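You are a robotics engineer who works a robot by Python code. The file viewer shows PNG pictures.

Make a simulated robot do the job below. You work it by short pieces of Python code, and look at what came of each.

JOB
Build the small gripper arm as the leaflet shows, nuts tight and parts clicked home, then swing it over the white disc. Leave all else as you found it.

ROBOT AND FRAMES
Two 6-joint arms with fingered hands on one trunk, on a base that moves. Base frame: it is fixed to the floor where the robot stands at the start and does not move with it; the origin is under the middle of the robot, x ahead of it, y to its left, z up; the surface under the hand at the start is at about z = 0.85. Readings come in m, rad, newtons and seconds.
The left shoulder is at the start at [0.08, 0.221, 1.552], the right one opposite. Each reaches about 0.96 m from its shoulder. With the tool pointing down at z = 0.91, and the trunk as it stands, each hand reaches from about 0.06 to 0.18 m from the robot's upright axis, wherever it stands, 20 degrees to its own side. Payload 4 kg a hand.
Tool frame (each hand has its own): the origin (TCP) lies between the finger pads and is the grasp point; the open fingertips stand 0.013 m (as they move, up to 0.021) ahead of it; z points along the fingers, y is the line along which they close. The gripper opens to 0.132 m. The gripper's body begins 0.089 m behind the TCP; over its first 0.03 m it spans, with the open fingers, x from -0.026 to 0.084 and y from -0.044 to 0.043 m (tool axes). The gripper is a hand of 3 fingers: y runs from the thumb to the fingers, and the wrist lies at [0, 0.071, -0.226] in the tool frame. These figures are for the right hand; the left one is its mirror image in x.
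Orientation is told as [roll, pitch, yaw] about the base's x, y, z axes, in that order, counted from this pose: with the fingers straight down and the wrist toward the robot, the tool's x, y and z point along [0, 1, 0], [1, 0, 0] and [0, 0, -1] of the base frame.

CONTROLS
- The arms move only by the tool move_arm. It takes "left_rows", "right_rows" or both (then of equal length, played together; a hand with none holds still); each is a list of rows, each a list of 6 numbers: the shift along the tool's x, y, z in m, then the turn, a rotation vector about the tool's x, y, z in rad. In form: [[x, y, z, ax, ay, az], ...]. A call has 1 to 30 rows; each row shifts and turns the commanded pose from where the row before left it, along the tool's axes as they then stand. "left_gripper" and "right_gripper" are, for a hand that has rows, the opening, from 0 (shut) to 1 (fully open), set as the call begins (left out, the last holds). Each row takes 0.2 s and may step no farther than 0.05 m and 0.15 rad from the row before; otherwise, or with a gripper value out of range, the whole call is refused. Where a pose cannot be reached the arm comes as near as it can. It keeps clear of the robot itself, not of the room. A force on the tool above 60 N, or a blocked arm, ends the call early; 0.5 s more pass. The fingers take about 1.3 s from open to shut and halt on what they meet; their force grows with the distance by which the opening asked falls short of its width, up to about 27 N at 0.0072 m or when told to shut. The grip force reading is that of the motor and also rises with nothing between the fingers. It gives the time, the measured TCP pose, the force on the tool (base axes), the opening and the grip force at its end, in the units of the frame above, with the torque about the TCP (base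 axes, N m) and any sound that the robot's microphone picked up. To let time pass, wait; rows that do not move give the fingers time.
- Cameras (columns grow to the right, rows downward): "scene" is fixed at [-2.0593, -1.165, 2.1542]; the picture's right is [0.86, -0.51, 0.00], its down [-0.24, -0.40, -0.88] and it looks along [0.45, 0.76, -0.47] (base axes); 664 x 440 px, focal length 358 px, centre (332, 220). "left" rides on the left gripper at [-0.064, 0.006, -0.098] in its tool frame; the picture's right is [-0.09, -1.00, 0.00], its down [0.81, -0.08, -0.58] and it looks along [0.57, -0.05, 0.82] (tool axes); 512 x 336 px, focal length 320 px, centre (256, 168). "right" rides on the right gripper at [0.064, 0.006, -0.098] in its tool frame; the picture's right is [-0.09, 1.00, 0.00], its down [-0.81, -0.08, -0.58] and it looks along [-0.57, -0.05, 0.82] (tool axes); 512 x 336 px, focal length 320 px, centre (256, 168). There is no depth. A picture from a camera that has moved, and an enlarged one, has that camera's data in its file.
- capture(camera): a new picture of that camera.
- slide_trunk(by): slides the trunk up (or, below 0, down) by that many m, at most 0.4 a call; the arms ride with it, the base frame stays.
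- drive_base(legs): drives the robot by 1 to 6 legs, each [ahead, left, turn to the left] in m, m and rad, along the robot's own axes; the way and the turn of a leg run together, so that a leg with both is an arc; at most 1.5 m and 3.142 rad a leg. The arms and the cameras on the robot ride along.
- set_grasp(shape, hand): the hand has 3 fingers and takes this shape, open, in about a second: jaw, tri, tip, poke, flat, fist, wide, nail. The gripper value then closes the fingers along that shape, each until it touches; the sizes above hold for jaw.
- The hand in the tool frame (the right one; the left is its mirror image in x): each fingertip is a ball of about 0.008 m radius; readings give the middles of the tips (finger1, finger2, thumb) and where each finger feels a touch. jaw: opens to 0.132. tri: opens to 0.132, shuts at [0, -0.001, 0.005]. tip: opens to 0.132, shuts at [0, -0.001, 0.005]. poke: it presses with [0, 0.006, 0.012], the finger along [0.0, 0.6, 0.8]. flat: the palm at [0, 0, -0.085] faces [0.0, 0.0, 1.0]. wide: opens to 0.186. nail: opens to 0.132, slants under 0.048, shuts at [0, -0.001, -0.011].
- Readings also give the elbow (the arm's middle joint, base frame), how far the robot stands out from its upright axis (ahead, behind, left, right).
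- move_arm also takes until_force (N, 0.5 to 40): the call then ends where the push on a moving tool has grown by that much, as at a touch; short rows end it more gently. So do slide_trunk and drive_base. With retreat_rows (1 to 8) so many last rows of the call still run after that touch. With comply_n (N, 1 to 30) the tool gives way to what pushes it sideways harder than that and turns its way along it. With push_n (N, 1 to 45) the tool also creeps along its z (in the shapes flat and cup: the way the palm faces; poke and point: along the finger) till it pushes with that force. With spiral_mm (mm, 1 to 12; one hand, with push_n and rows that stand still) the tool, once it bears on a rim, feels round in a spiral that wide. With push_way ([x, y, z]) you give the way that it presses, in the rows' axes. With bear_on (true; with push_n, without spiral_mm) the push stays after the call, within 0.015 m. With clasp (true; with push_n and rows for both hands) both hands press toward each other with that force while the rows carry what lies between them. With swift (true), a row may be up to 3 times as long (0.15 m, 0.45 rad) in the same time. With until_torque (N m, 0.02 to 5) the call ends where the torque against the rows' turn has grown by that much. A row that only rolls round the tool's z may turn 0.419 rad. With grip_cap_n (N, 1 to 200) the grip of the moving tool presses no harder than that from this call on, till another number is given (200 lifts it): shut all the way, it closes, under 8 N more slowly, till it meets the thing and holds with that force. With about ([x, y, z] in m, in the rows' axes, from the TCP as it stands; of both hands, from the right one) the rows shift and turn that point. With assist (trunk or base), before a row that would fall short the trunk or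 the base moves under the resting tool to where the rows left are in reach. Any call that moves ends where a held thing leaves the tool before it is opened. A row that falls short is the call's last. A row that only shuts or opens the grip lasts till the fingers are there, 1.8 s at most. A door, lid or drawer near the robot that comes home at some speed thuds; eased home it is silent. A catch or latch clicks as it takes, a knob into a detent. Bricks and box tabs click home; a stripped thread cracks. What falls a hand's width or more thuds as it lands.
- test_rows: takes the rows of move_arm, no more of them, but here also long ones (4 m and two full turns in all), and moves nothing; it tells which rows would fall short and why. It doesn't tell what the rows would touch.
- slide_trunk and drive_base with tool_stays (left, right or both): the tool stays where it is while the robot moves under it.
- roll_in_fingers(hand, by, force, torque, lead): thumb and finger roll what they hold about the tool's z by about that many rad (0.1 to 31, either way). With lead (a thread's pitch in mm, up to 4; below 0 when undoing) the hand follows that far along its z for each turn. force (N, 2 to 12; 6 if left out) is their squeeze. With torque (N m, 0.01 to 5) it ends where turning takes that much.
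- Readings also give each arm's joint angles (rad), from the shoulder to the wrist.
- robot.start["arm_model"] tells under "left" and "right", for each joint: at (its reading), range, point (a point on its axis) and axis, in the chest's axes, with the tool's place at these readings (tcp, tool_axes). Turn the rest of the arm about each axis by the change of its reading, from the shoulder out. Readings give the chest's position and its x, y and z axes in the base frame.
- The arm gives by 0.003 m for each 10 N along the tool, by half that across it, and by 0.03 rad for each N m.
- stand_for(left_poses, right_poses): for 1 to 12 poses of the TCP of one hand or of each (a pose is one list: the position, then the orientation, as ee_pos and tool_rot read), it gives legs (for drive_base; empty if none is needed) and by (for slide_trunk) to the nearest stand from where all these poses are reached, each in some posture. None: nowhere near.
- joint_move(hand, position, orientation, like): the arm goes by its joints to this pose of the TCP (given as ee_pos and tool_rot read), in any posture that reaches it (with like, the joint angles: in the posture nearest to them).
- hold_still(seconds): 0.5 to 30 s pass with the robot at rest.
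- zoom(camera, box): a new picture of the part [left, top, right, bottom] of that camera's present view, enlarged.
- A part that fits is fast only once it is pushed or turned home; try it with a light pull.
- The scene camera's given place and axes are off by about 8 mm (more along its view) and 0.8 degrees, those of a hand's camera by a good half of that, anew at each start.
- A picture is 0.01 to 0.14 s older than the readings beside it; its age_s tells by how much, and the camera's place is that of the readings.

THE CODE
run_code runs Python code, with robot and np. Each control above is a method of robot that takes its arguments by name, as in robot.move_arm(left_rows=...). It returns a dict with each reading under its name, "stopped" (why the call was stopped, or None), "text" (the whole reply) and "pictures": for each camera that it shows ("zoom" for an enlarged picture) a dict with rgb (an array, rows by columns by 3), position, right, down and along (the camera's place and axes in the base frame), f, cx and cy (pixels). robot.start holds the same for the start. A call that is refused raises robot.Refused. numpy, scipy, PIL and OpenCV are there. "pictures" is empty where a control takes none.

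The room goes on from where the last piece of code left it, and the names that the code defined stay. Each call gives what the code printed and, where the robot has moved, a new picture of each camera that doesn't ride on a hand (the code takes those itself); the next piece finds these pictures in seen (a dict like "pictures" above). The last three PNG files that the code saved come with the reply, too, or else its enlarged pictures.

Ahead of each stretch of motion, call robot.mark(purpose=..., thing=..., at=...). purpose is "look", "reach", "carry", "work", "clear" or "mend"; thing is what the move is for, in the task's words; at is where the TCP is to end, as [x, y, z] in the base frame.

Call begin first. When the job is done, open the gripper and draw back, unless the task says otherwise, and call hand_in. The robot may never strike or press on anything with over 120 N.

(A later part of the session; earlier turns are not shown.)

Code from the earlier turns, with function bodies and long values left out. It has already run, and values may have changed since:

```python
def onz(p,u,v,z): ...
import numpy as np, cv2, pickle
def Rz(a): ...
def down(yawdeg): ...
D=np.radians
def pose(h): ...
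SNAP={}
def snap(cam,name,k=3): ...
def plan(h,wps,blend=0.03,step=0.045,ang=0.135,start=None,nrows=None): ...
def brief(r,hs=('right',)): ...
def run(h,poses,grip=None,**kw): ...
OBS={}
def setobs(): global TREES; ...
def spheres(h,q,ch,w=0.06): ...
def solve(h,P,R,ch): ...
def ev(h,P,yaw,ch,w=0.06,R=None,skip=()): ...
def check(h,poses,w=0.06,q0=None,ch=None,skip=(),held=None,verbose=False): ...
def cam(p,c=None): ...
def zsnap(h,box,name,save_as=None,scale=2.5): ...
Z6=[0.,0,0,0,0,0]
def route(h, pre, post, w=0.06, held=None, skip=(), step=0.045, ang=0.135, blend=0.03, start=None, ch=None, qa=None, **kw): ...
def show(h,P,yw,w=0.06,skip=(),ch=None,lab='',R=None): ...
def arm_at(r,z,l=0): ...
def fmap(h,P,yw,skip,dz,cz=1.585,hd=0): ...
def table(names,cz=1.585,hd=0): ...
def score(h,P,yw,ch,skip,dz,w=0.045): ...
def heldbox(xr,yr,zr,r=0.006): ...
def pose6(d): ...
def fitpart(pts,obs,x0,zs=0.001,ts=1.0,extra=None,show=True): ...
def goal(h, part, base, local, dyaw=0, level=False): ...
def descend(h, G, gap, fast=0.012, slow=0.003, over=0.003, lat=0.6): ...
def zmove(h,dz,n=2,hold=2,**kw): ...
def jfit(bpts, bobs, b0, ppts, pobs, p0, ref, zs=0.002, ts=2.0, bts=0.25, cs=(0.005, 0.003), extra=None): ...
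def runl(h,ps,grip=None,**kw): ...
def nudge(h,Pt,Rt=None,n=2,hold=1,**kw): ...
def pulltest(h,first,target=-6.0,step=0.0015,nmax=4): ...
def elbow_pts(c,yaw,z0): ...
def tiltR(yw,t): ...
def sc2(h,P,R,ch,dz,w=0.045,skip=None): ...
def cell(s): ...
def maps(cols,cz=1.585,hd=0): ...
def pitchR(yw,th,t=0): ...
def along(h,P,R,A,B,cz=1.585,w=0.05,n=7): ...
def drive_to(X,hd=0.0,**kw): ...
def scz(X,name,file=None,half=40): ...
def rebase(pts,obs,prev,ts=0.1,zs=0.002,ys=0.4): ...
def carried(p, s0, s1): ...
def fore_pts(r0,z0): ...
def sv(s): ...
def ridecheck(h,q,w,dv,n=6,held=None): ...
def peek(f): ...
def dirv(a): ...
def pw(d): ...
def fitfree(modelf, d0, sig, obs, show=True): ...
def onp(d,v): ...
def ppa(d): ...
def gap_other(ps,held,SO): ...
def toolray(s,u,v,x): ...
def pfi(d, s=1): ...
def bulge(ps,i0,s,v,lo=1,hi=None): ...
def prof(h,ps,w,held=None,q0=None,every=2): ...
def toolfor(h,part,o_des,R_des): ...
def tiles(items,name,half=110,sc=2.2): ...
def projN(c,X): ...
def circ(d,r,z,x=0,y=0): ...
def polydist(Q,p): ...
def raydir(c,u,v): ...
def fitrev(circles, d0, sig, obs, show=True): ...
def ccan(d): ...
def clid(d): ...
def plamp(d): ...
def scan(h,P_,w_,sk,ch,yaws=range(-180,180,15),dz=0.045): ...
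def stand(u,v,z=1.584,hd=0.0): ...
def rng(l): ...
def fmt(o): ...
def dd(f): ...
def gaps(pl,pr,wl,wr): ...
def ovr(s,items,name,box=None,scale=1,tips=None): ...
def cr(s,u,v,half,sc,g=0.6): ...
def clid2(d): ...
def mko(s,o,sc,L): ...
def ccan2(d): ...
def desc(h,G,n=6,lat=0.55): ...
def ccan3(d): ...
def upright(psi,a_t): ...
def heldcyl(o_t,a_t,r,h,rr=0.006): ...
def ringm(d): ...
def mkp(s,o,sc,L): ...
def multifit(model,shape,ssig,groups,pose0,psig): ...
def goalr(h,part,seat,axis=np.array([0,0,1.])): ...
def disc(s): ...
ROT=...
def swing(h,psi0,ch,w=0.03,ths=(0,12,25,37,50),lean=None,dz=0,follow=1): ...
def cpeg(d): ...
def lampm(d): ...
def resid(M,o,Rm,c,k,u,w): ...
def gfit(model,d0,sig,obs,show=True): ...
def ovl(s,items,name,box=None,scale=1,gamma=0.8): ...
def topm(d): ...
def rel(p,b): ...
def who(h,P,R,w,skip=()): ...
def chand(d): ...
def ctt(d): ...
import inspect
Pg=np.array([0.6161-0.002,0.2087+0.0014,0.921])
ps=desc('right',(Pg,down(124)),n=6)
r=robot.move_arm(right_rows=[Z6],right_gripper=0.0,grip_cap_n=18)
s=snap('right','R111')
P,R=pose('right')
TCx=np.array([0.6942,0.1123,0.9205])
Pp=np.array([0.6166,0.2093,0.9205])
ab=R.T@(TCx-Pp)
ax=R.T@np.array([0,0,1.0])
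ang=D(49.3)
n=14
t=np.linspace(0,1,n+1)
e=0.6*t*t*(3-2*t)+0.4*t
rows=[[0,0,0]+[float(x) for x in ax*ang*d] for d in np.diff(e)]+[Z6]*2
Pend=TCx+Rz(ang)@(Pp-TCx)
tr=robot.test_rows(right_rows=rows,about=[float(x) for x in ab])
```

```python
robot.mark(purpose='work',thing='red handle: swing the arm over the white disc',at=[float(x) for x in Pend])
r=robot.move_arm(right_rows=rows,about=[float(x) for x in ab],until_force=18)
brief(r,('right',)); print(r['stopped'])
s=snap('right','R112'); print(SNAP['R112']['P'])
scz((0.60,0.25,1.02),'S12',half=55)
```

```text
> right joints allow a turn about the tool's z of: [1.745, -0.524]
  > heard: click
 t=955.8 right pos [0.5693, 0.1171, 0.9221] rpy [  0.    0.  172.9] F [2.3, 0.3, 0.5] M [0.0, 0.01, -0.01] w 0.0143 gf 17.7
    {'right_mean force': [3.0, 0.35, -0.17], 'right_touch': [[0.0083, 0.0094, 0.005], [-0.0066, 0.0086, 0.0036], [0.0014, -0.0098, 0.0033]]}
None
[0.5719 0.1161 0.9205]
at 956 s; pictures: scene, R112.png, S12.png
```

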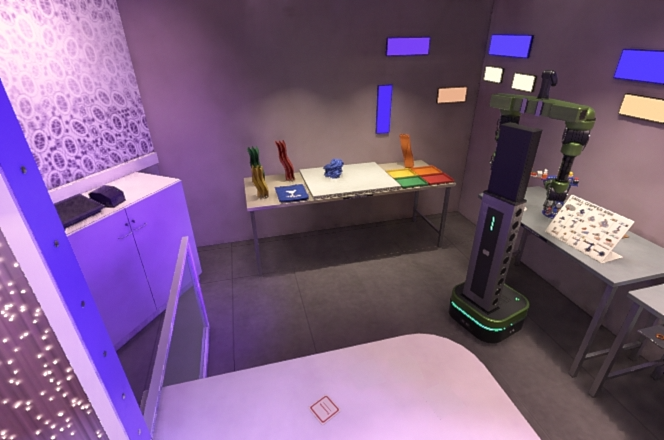

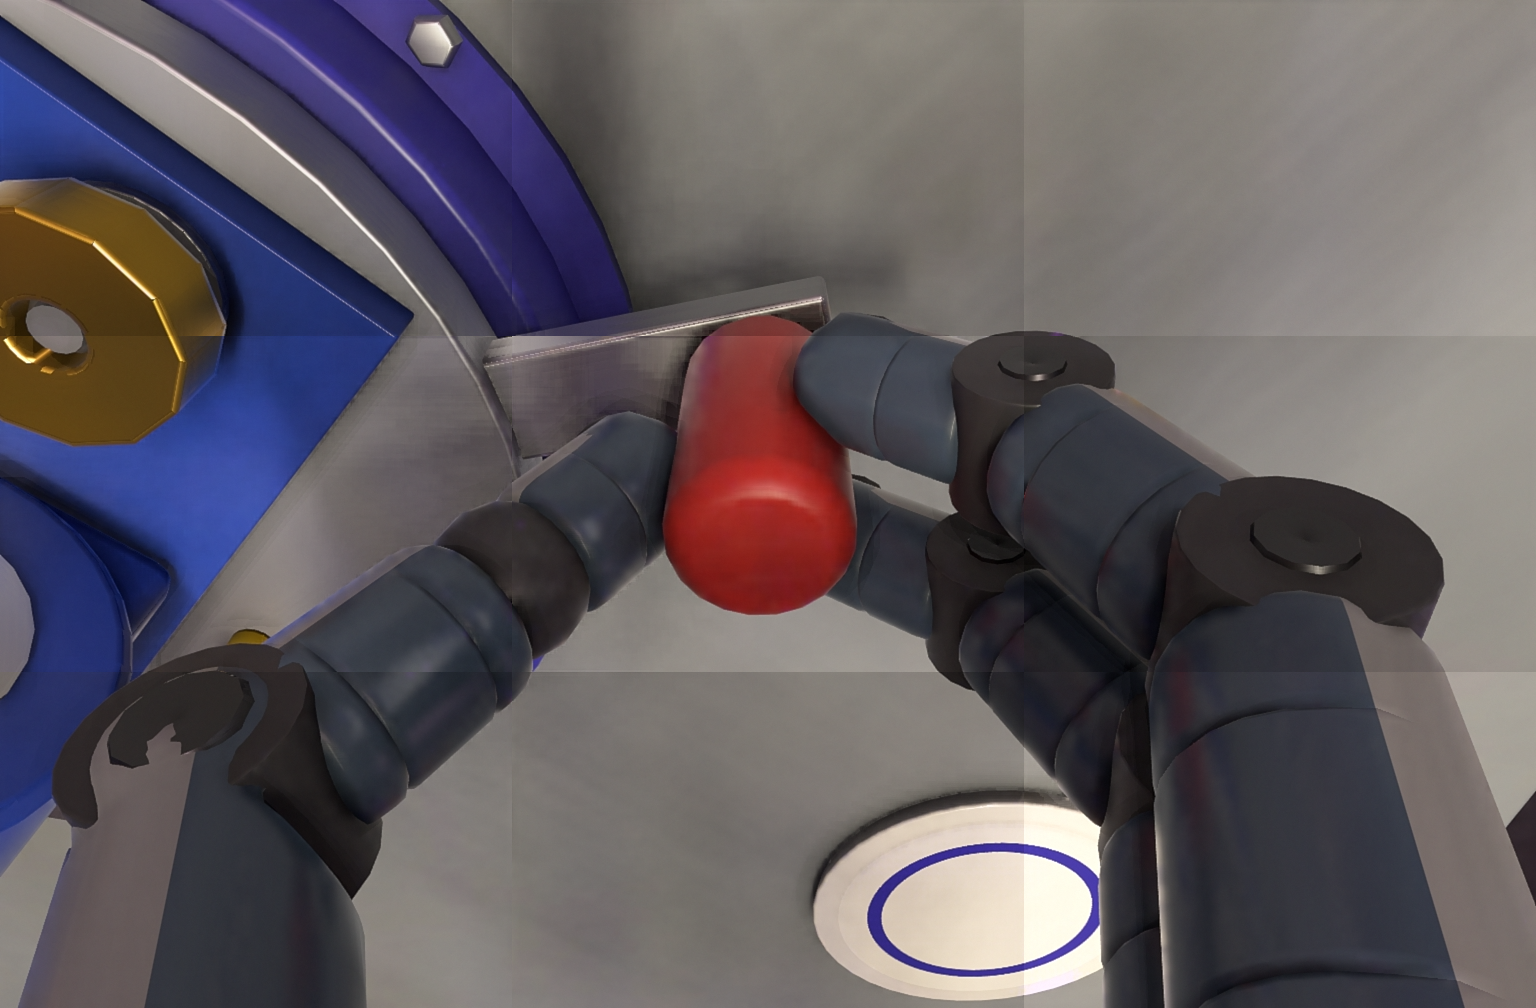

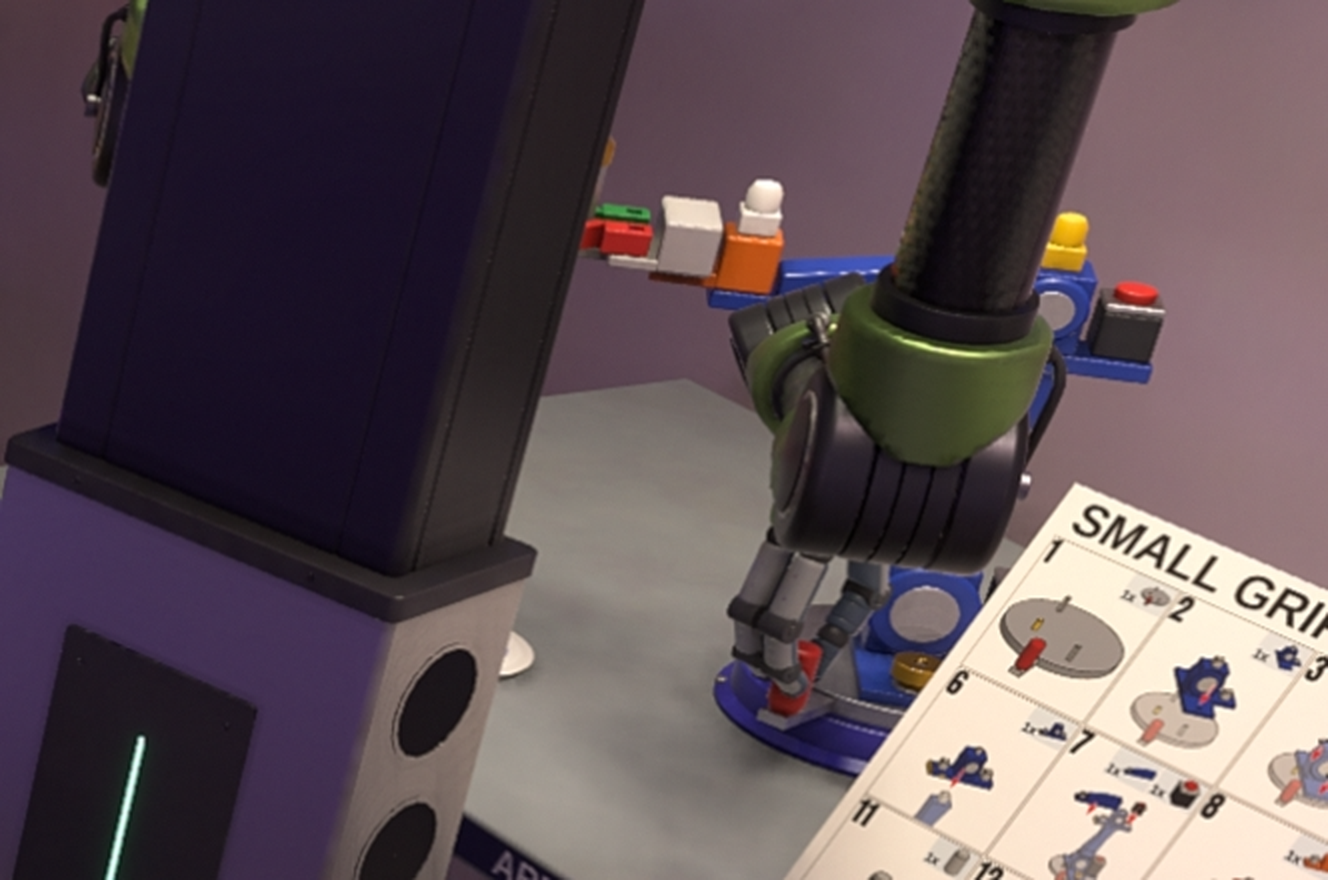

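```python
print(r['text'])
s=snap('left','L23'); print(SNAP['L23'].keys())
c=cam(SNAP['L23']) if 'position' in SNAP['L23'] else None
print(c)
```

```text
clock: 955.8
left_ee_pos: [0.6216, 0.5984, 1.1672]
left_tool_rot: [0.003, 0.002, 2.648]
left_ft_force: [-0.2, -0.3, -0.9]
left_mean force: [-0.14, 0.08, 0.03]
left_moment: [0.0, -0.03, -0.04]
left_width: 0.0994
left_finger_force: 0.0
left_shape: jaw
left_fingertips: [[-0.0118, 0.0569, 0.0057], [0.0115, 0.0572, 0.0062], [0.0003, -0.0592, 0.0034]]
left_joint angles: [0.674, 0.264, 0.0, 1.911, 0.654, -1.798, 2.255]
left_elbow: [0.319, 0.4414, 1.2334]
right_ee_pos: [0.5693, 0.1171, 0.9221]
right_tool_rot: [0.0, 0.0, 3.018]
right_ft_force: [2.3, 0.3, 0.5]
right_mean force: [3.0, 0.35, -0.17]
right_moment: [0.0, 0.01, -0.01]
right_width: 0.0143
right_finger_force: 17.7
right_shape: tip
right_fingertips: [[0.0118, 0.0143, 0.0053], [-0.0118, 0.0117, 0.004], [0.0004, -0.0166, 0.0031]]
right_touch: [[0.0083, 0.0094, 0.005], [-0.0066, 0.0086, 0.0036], [0.0014, -0.0098, 0.0033]]
right_joint angles: [-0.628, -0.068, 0.0, 1.576, -0.539, -1.021, -2.224]
right_elbow: [0.2202, -0.0769, 1.2064]
right joints allow a turn about the tool's z of: [1.745, -0.524]
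trunk travel left (down, up): [-0.837, 0.003]
robot x, y, heading: [0.1291, 0.1409, -0.0]
stands out: [0.561, 0.29, 0.557, 0.319]
chest position: [0.1368, 0.1405, 1.5835]
chest axes: [[1.0, -0.0029, -0.0024], [0.0029, 1.0, -0.0011], [0.0024, 0.0011, 1.0]]
heard: click
dict_keys(['position', 'right', 'down', 'along', 'f', 'cx', 'cy', 'age_s', 'rgb', 'cam', 'P', 'R'])
{'position': array([0.6457, 0.6588, 1.2614]), 'right': array([ 0.9224, -0.3864, -0.0041]), 'down': array([-0.3135, -0.7544,  0.5768]), 'along': array([-0.226 , -0.5307, -0.8169]), 'f': 959.0999999999999, 'cx': 768.0, 'cy': 504.0, 'age_s': 0.096, 'rgb': array([[[ 97,  83,  83],
        [ 97,  83,  83],
        [ 96,  82,  82],
        ...,
        [126, 120, 113],
        [124, 118, 112],
        [125, 120, 113]],

       [[ 97,  84,  84],
        [ 98,  84,  84],
        [ 97,  82,  82],
        ...,
        [125, 119, 112],
        [125, 119, 112],
        [125, 119, 113]],

       [[ 98,  84,  83],
        [ 97,  83,  83],
        [ 98,  83,  83],
        ...,
        [126, 120, 113],
        [126, 120, 114],
        [125, 119, 113]],

       ...,

       [[ 46,  44,  52],
        [ 46,  44,  51],
        [ 47,  45,  53],
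        ...,
        [ 23,  22,  25],
        [ 22,  21,  24],
        [ 23,  23,  25]],

       [[ 47,  46,  53],
        [ 48,  45,  52],
        [ 48,  45,  53],
        ...,
        [ 22,  21,  24],
        [ 23,  22,  25],
        [ 22,  21,  24]],

       [[ 45,  43,  51],
        [ 46,  44,  52],
        [ 46,  44,  52],
        ...,
        [ 24,  22,  25],
        [ 24,  22,  25],
        [ 22,  21,  23]]], shape=(1008, 1536, 3), dtype=uint8), 'cam': 'left', 'P': array([0.6232, 0.5998, 1.1684]), 'R': array([[-0.4754, -0.8798,  0.0014],
       [-0.8798,  0.4754, -0.003 ],
       [ 0.002 , -0.0027, -1.    ]])}
at 956 s; pictures: L23.png
```

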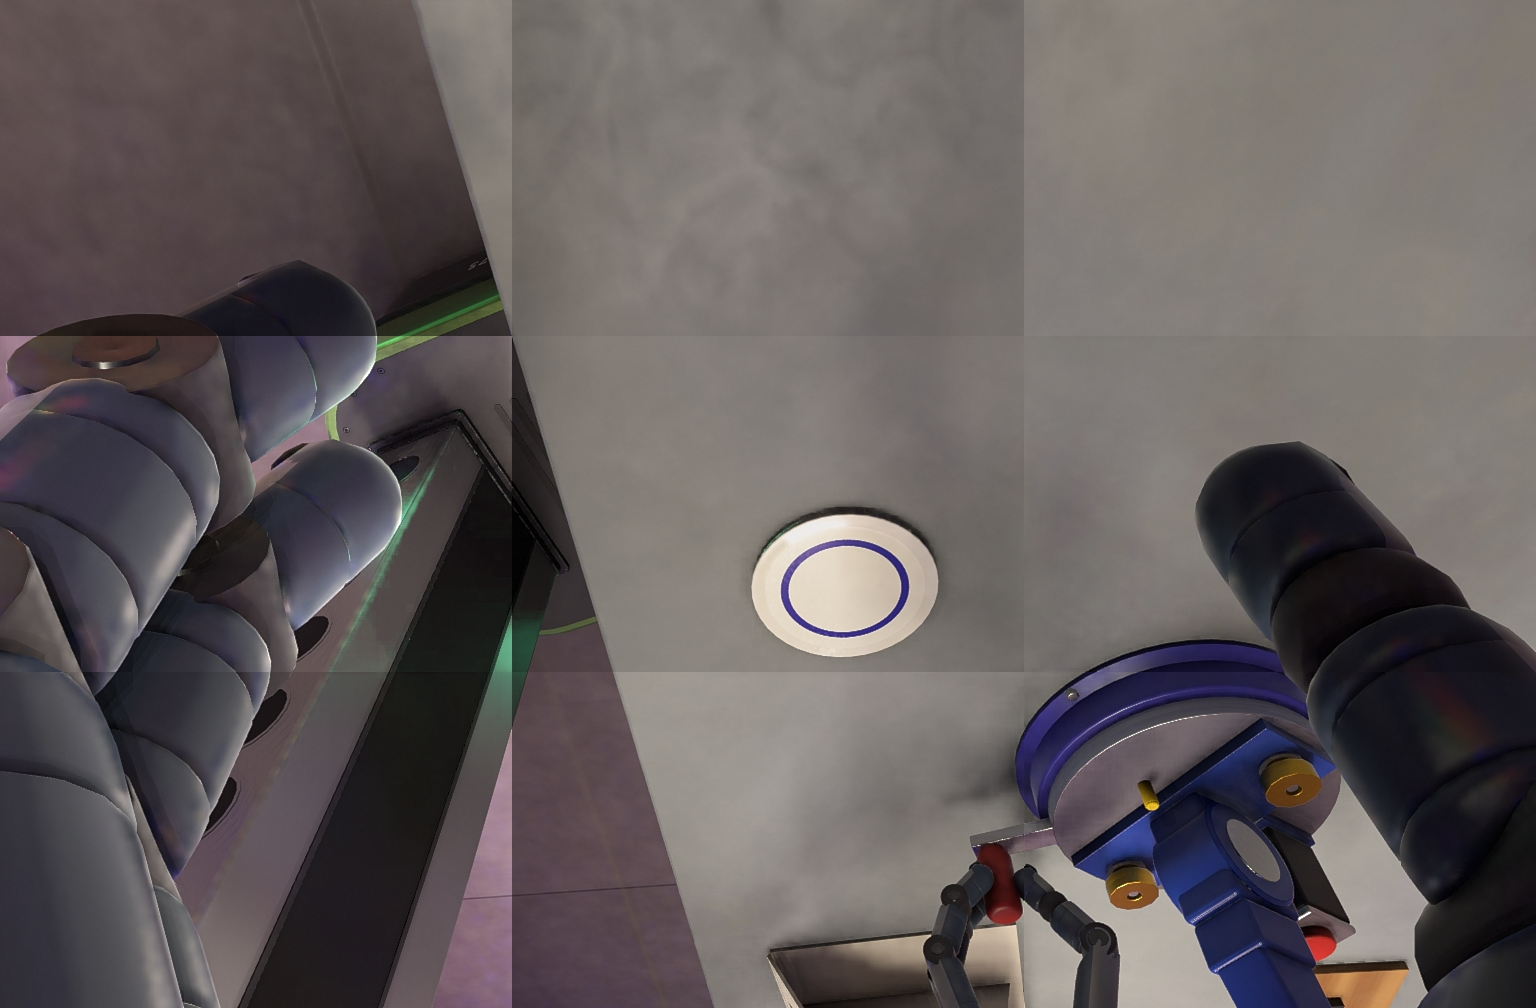

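```python
for k in ['nutA','nutB','can2','lid2','tt','handle']: 
    o=OBS[k]; print(k, np.array(o).shape if not isinstance(o,tuple) else type(o), np.array(o).min(0), np.array(o).max(0))
c=cam(SNAP['L23'])
def onz_(c,u,v,z):
    d=c['along']+c['right']*(u-c['cx'])/c['f']+c['down']*(v-c['cy'])/c['f']
    return c['position']+d*(z-c['position'][2])/d[2]
print(c['position'],SNAP['L23']['position'])
try:
    print(onz(c,1294,790,0.915))
except Exception as ex: print(ex)
for z in (0.905,0.91,0.915,0.92):
    a=onz_(c,1294,790,z); b=onz_(c,1134,894,z); m=(a+b)/2; d=a-b
    print(z,a,b,m,np.linalg.norm(d),np.degrees(np.arctan2(d[1],d[0]))+90)
for z in (0.85,0.855,0.86):
    dd=onz_(c,845,588,z); print(z,dd,np.degrees(np.arctan2(dd[1]-0.1123,dd[0]-0.6942)),np.linalg.norm(dd[:2]-[0.6942,0.1123]))
```

```text
nutA (288, 3) [0.7365 0.0821 0.904 ] [0.7665 0.1121 0.92  ]
nutB (288, 3) [0.6209 0.1147 0.904 ] [0.6508 0.1447 0.92  ]
can2 (288, 3) [0.7406 0.3415 1.145 ] [0.7795 0.3805 1.203 ]
lid2 (288, 3) [0.7391 0.34   1.195 ] [0.781 0.382 1.224]
tt (1595, 3) [0.601  0.0209 0.85  ] [0.7865 0.2064 0.92  ]
handle (144, 3) [0.602 0.198 0.88 ] [0.622 0.218 0.935]
[0.6457 0.6588 1.2614] [0.6482 0.659  1.2662]
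[0.7455 0.1409 0.915 ]
0.905 [0.7483 0.126  0.905 ] [0.6448 0.0577 0.905 ] [0.6966 0.0918 0.905 ] 0.12402983432220514 123.39914405711366
0.91 [0.7469 0.1334 0.91  ] [0.6448 0.0661 0.91  ] [0.6958 0.0998 0.91  ] 0.12228976462737053 123.39914405711366
0.915 [0.7455 0.1409 0.915 ] [0.6448 0.0745 0.915 ] [0.6951 0.1077 0.915 ] 0.12054969493253605 123.39914405711369
0.92 [0.744  0.1484 0.92  ] [0.6448 0.083  0.92  ] [0.6944 0.1157 0.92  ] 0.11880962523770143 123.39914405711369
0.85 [0.5494 0.3219 0.85  ] 124.62431583178977 0.2547613746211094
0.855 [0.5506 0.326  0.855 ] 123.89250399886431 0.25748643423431533
0.86 [0.5518 0.3301 0.86  ] 123.17613395892872 0.26025261590459176
at 956 s; pictures: none, as the robot has not moved
```

```python
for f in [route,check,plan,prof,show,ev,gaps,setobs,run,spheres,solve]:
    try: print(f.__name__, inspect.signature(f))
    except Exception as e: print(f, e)
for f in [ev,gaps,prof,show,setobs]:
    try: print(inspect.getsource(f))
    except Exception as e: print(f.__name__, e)
if 'OBS_before' not in globals():
    OBS_before={k:np.array(v).copy() for k,v in OBS.items()}
for k in ROT+['lid2','yl2','wl2']:
    OBS[k]=(OBS_before[k]-TCx)@Rz(D(49)).T+TCx
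setobs()
for k in OBS: print(k, np.array(OBS[k]).min(0), np.array(OBS[k]).max(0))
```

```text
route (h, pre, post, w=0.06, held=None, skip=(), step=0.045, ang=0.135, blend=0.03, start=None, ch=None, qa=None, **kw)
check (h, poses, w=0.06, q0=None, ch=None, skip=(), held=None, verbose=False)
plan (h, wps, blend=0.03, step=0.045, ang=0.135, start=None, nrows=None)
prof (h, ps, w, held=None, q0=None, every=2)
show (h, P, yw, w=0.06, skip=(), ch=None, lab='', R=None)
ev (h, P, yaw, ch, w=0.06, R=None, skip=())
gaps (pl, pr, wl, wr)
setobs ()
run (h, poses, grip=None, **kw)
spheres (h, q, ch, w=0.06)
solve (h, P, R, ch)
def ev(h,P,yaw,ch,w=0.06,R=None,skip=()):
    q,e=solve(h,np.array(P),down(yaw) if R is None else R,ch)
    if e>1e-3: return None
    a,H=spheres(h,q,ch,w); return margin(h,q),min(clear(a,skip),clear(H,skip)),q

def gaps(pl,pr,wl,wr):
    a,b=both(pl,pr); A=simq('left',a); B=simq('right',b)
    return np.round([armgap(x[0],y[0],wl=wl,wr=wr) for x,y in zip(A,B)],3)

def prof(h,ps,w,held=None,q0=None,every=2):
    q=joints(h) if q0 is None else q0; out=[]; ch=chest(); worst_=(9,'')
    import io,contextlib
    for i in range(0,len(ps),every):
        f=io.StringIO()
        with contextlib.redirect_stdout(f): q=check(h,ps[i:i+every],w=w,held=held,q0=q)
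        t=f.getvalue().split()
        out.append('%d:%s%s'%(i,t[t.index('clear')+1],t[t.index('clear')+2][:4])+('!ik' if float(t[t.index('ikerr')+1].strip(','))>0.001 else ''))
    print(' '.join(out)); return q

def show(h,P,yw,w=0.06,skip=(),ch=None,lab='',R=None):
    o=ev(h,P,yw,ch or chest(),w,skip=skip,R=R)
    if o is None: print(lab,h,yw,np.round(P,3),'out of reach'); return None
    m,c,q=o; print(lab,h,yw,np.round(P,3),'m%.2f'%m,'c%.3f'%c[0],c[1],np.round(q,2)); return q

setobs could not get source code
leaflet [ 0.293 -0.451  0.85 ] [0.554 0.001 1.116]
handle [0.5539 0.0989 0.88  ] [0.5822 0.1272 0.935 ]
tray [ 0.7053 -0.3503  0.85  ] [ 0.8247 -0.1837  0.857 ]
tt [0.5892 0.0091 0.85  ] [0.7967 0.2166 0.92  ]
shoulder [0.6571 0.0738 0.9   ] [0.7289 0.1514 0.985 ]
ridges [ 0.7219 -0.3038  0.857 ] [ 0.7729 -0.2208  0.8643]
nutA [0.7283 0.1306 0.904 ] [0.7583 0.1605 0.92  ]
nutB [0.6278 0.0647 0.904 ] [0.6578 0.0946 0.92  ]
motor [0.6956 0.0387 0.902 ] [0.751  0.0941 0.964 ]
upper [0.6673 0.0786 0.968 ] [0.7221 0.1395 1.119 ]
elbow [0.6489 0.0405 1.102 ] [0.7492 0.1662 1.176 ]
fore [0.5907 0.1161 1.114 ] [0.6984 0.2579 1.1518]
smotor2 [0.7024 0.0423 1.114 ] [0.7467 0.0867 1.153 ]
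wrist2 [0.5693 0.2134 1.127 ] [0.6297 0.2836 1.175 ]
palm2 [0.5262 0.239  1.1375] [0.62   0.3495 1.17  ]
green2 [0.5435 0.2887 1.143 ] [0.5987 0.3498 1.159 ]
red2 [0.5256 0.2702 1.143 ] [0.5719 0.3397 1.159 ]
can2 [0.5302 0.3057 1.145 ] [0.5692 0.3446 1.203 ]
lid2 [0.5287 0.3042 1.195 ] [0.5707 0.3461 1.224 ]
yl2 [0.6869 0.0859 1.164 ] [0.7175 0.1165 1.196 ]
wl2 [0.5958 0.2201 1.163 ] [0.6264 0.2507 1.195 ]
at 956 s; pictures: none, as the robot has not moved
```

```python
P,R=pose('right')
for G,yw in [((0.47,0.10,1.05),173),((0.46,0.12,1.06),165),((0.45,0.11,1.08),160),((0.48,0.11,1.04),173),((0.44,0.10,1.10),150),((0.47,0.12,1.10),160)]:
    show('right',G,yw,w=0.045)
for G,yw in [((0.46,0.11,1.06),165),((0.47,0.11,1.05),173)]:
    wps=[(P+[0,0,0.035],R),(np.array(G),down(yw))]
    ps=plan('right',wps,blend=0.02,step=0.03)
    print(len(ps)); check('right',ps,w=0.045); prof('right',ps,0.045,every=1)
    try: print(gaps([],ps,0.1,0.045))
    except Exception as ex: print('gaps',ex)
```

```text
right 173 [0.47 0.1  1.05] m0.40 c0.076 leaflet [-0.8  -0.29  0.    2.17 -0.54 -1.43 -2.27]
 right 165 [0.46 0.12 1.06] m0.41 c0.107 leaflet [-0.89 -0.24  0.    2.15 -0.63 -1.58 -2.1 ]
 right 160 [0.45 0.11 1.08] m0.32 c0.113 leaflet [-0.91 -0.25  0.    2.22 -0.66 -1.69 -2.06]
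 right 173 [0.48 0.11 1.04] m0.46 c0.074 leaflet [-0.8  -0.26  0.    2.11 -0.54 -1.41 -2.26]
 right 150 [0.44 0.1  1.1 ] m0.16 c0.104 leaflet [-0.92 -0.24  0.    2.27 -0.72 -1.85 -1.97]
 right 160 [0.47 0.12 1.1 ] m0.28 c0.125 leaflet [-0.88 -0.17  0.    2.22 -0.66 -1.72 -2.13]
8
right: 8 rows, ikerr 0.0000, margin 0.39 @7, clear 0.008 handle @0, dq 0.10
0:0.008hand 1:0.017hand 2:0.034hand 3:0.052hand 4:0.064leaf 5:0.077leaf 6:0.091leaf 7:0.100leaf
gaps list index out of range
7
right: 7 rows, ikerr 0.0000, margin 0.41 @6, clear 0.008 handle @0, dq 0.11
0:0.008hand 1:0.019hand 2:0.038hand 3:0.057hand 4:0.064leaf 5:0.076leaf 6:0.083leaf
gaps list index out of range
at 956 s; pictures: none, as the robot has not moved
```

```python
G=np.array([0.46,0.115,1.06])
robot.mark(purpose='clear',thing='red handle',at=[float(x) for x in G])
r=robot.move_arm(right_rows=[Z6]*2,right_gripper=0.046/0.132,grip_cap_n=200)
brief(r,('right',))
if r['right_width']>0.04:
    P,R=pose('right')
    ps=plan('right',[(P+[0,0,0.04],R),(G,down(165))],blend=0.02,step=0.03)
    r=run('right',ps)
s=snap('right','R113'); s=snap('left','L24')
scz((0.60,0.25,1.05),'S13',half=50)
```

```text
> right joints allow a turn about the tool's z of: [1.745, -0.524]
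 t=957.8 right pos [0.5687, 0.1156, 0.9213] rpy [  0.1  -0.1 172.9] F [-1.0, -0.3, -0.4] M [-0.01, 0.02, 0.0] w 0.0466 gf 0.0
    {'right_mean force': [0.54, 0.12, -0.5]}
  > right joints allow a turn about the tool's z of: [0.698, -0.698]
 t=959.9 right pos [0.4606, 0.1149, 1.0585] rpy [ -0.2  -0.1 165.1] F [-0.4, -0.8, -0.9] M [0.02, 0.02, 0.09] w 0.0466 gf 0.0
at 960 s; pictures: scene, R113.png, L24.png, S13.png
```

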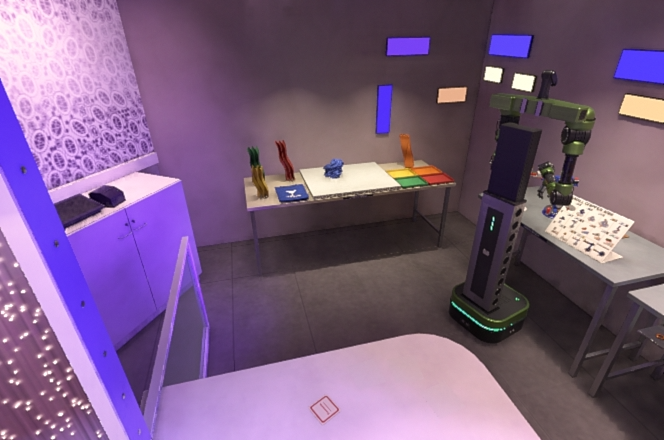

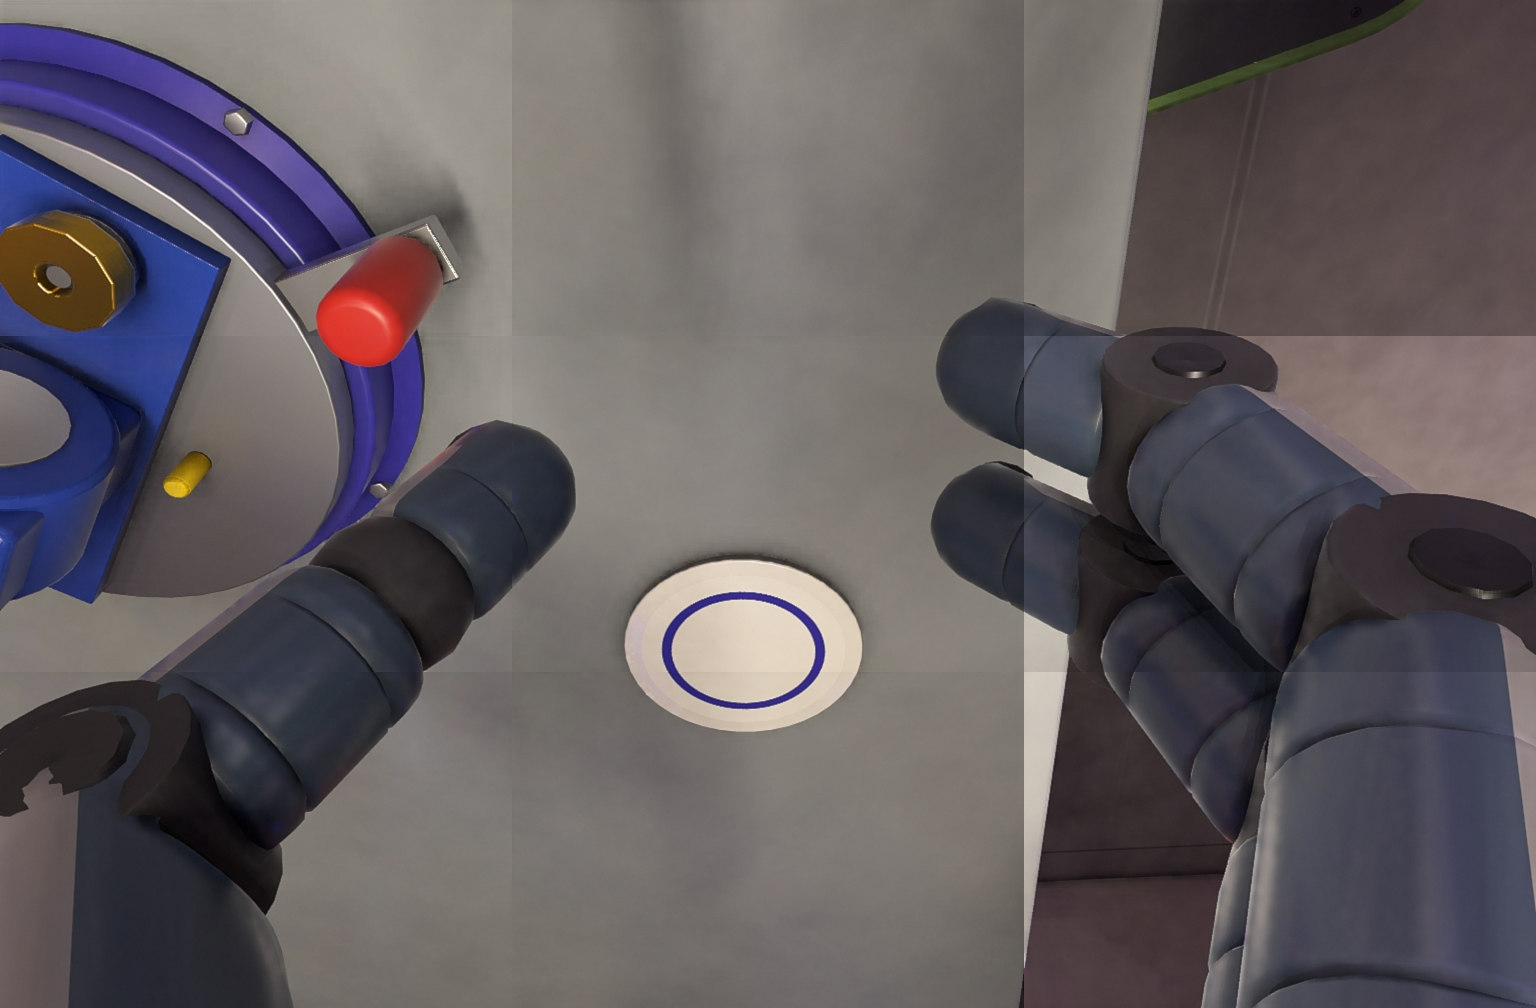

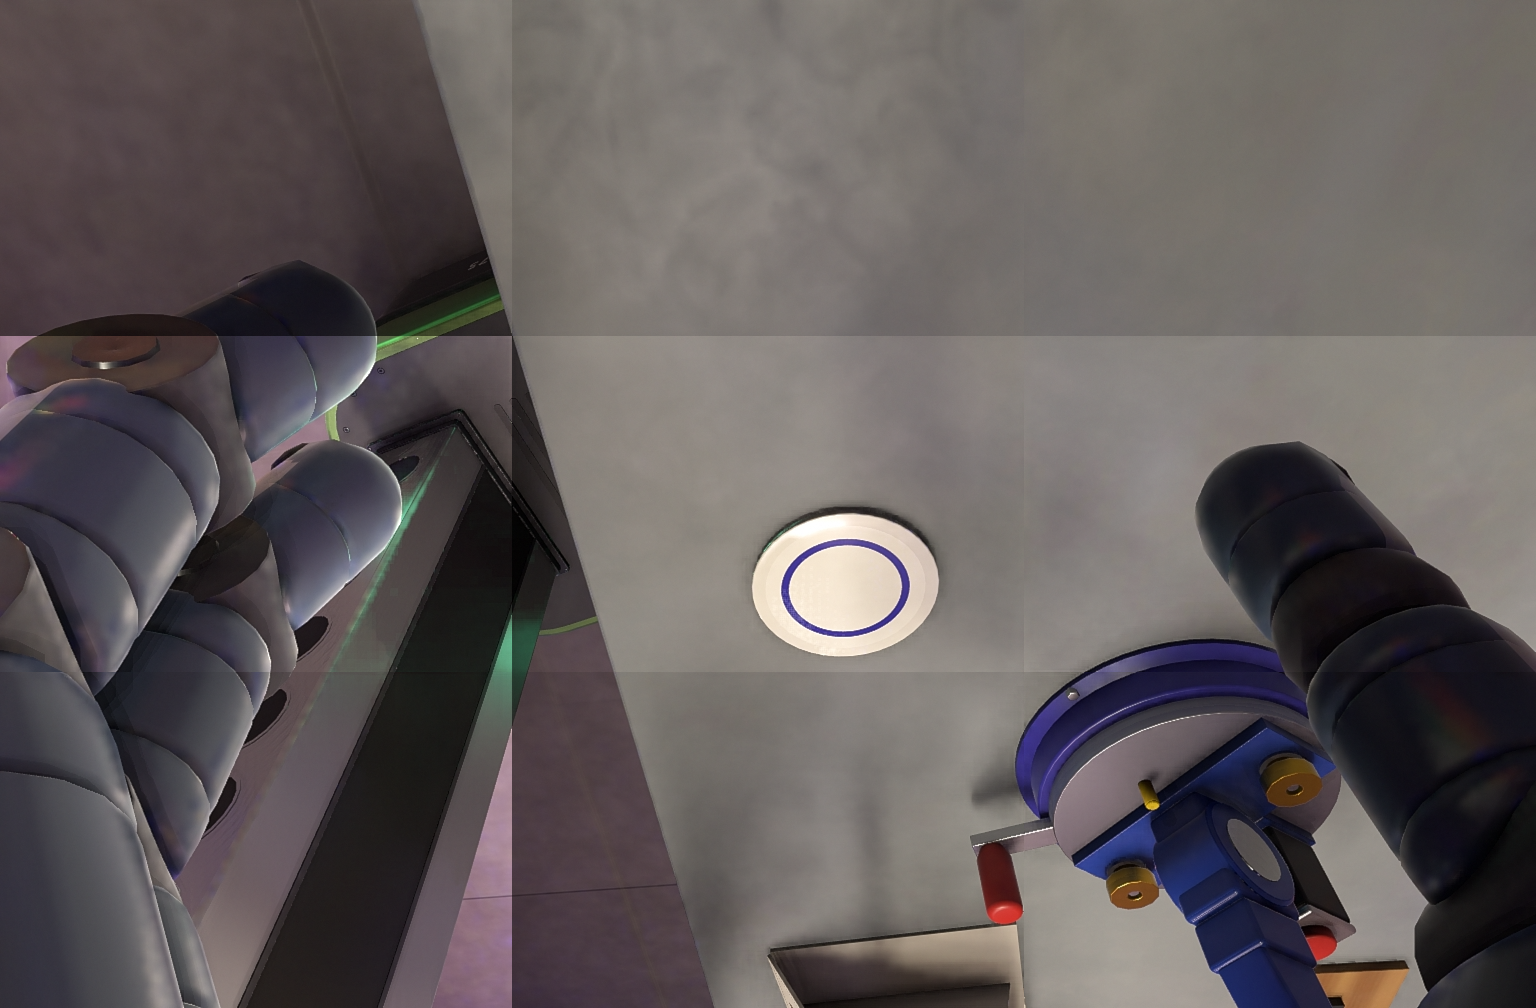

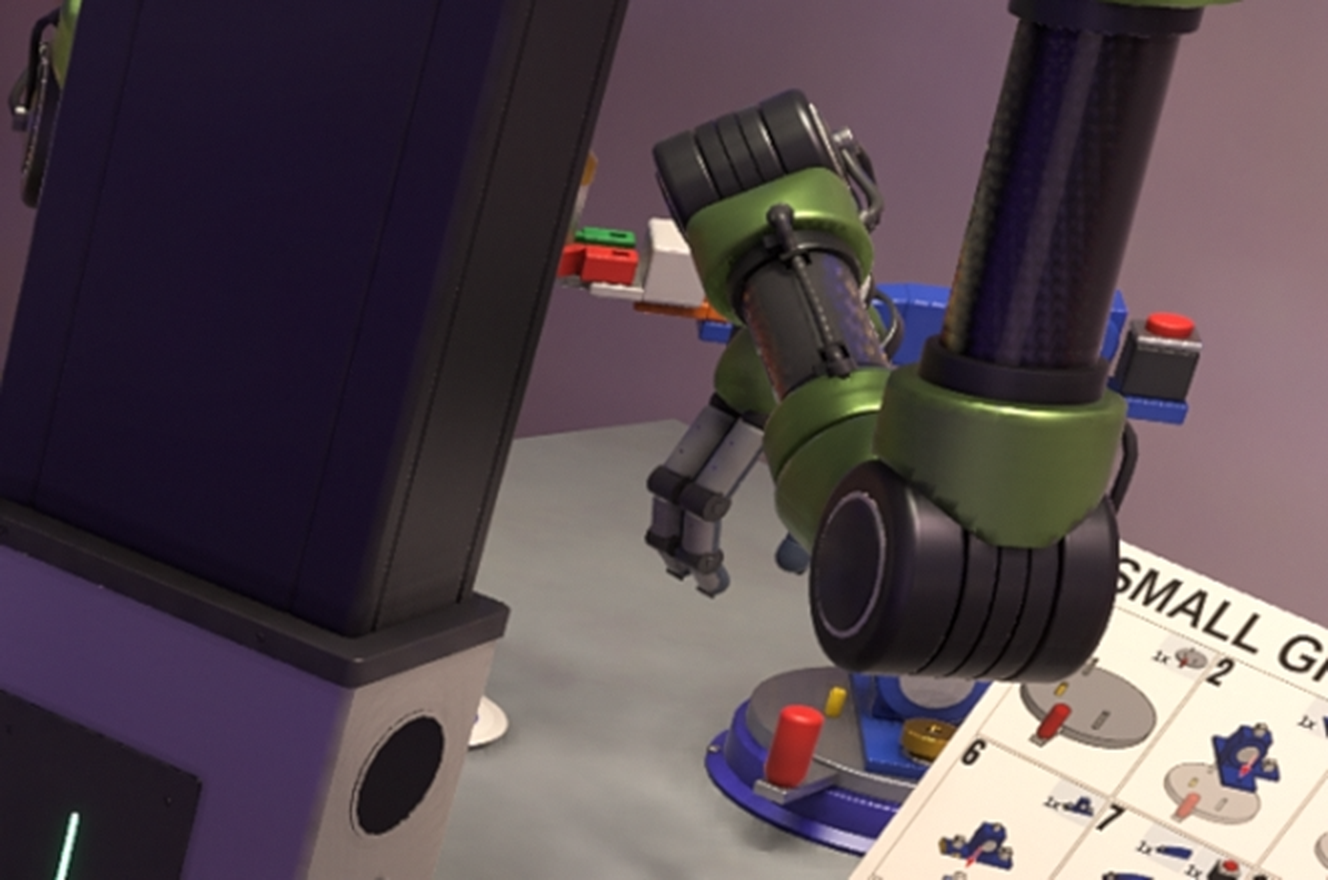

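```python
scz((0.575,0.29,1.17),'S14',half=16)
u,v=588,230
zsnap('scene',[543,192,641,266],'S15',None,2)
c=cam(SNAP['L24'])
a=onz_(c,1294,789,0.918); b=onz_(c,1134,894,0.918); d=a-b; m=(a+b)/2
hd=np.arctan2(d[1],d[0])+np.pi/2
can=m[:2]+0.257*np.array([np.cos(hd),np.sin(hd)])
dl=onz_(c,845.5,588,0.857); dr=onz_(cam(SNAP['R113']),743,650,0.857)
print(np.degrees(hd),m,can,dl,dr,np.linalg.norm(can-dl[:2]),np.linalg.norm(can-dr[:2]))
```

```text
123.70467907679206 [0.6945 0.1124 0.918 ] [0.5519 0.3262] [0.5511 0.3272 0.857 ] [0.5486 0.3216 0.857 ] 0.0012664217123961948 0.005667018293325394
at 960 s; pictures: S14.png, S15.png
```

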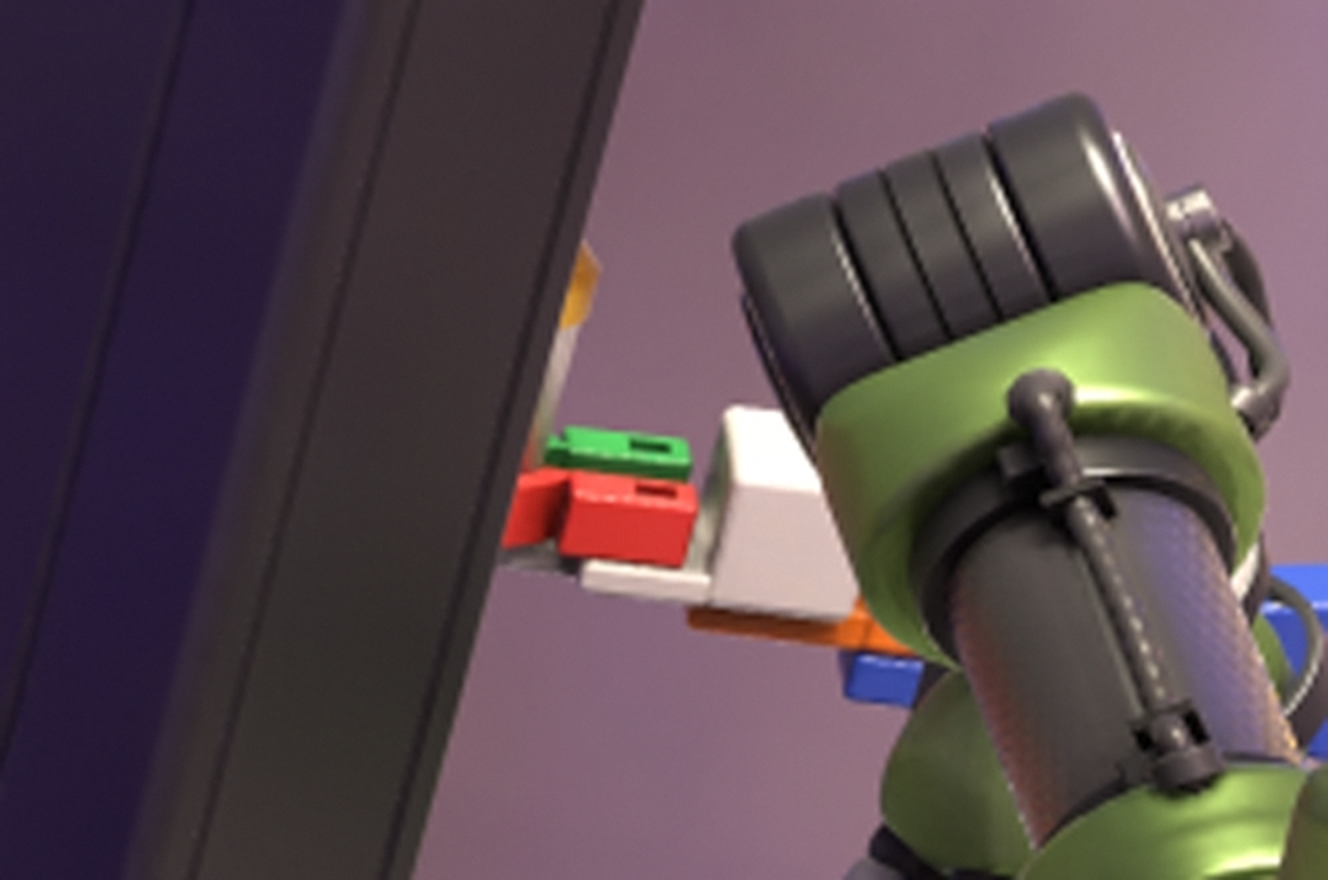

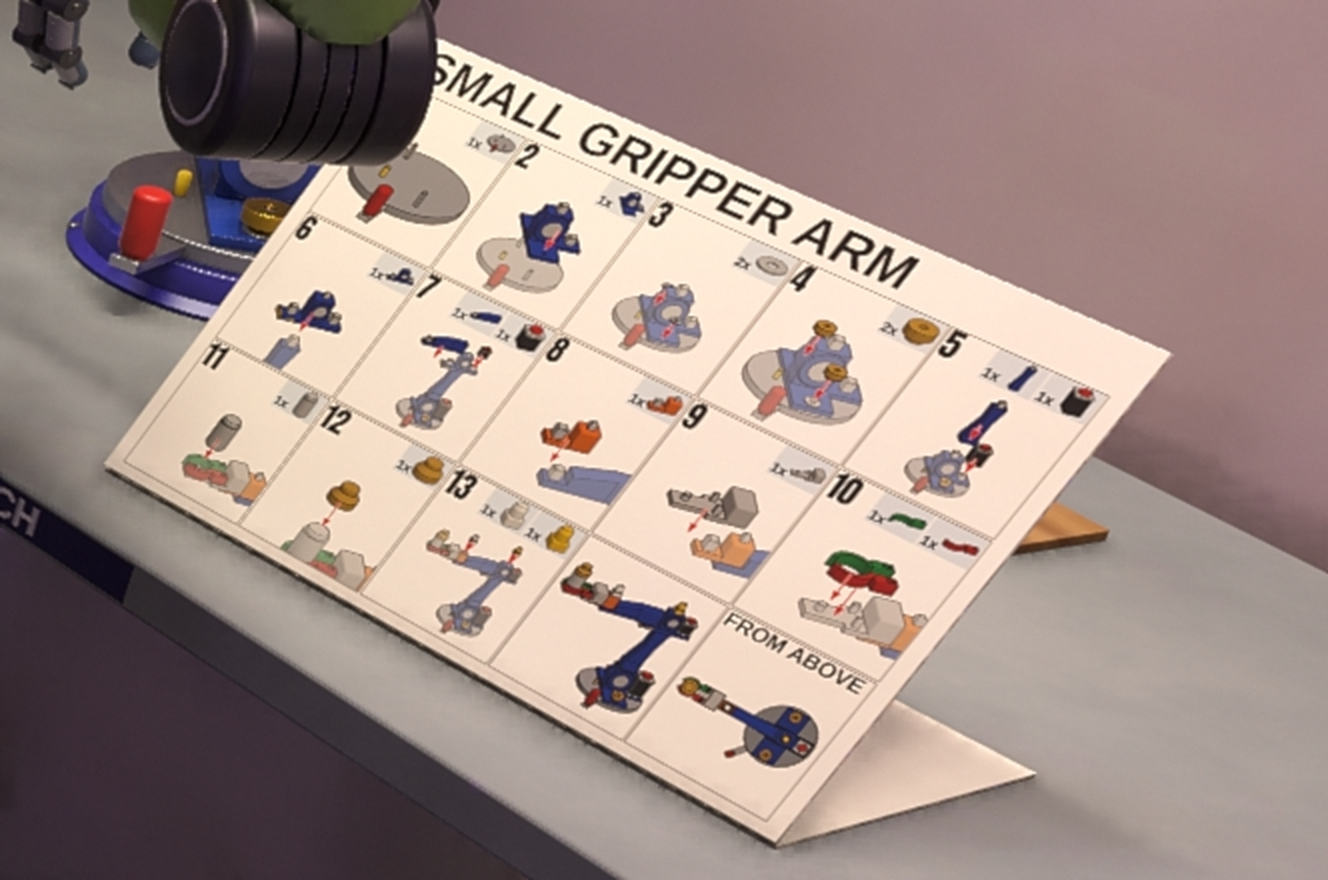

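Request:
hand_in()

```text
Handed in.
```

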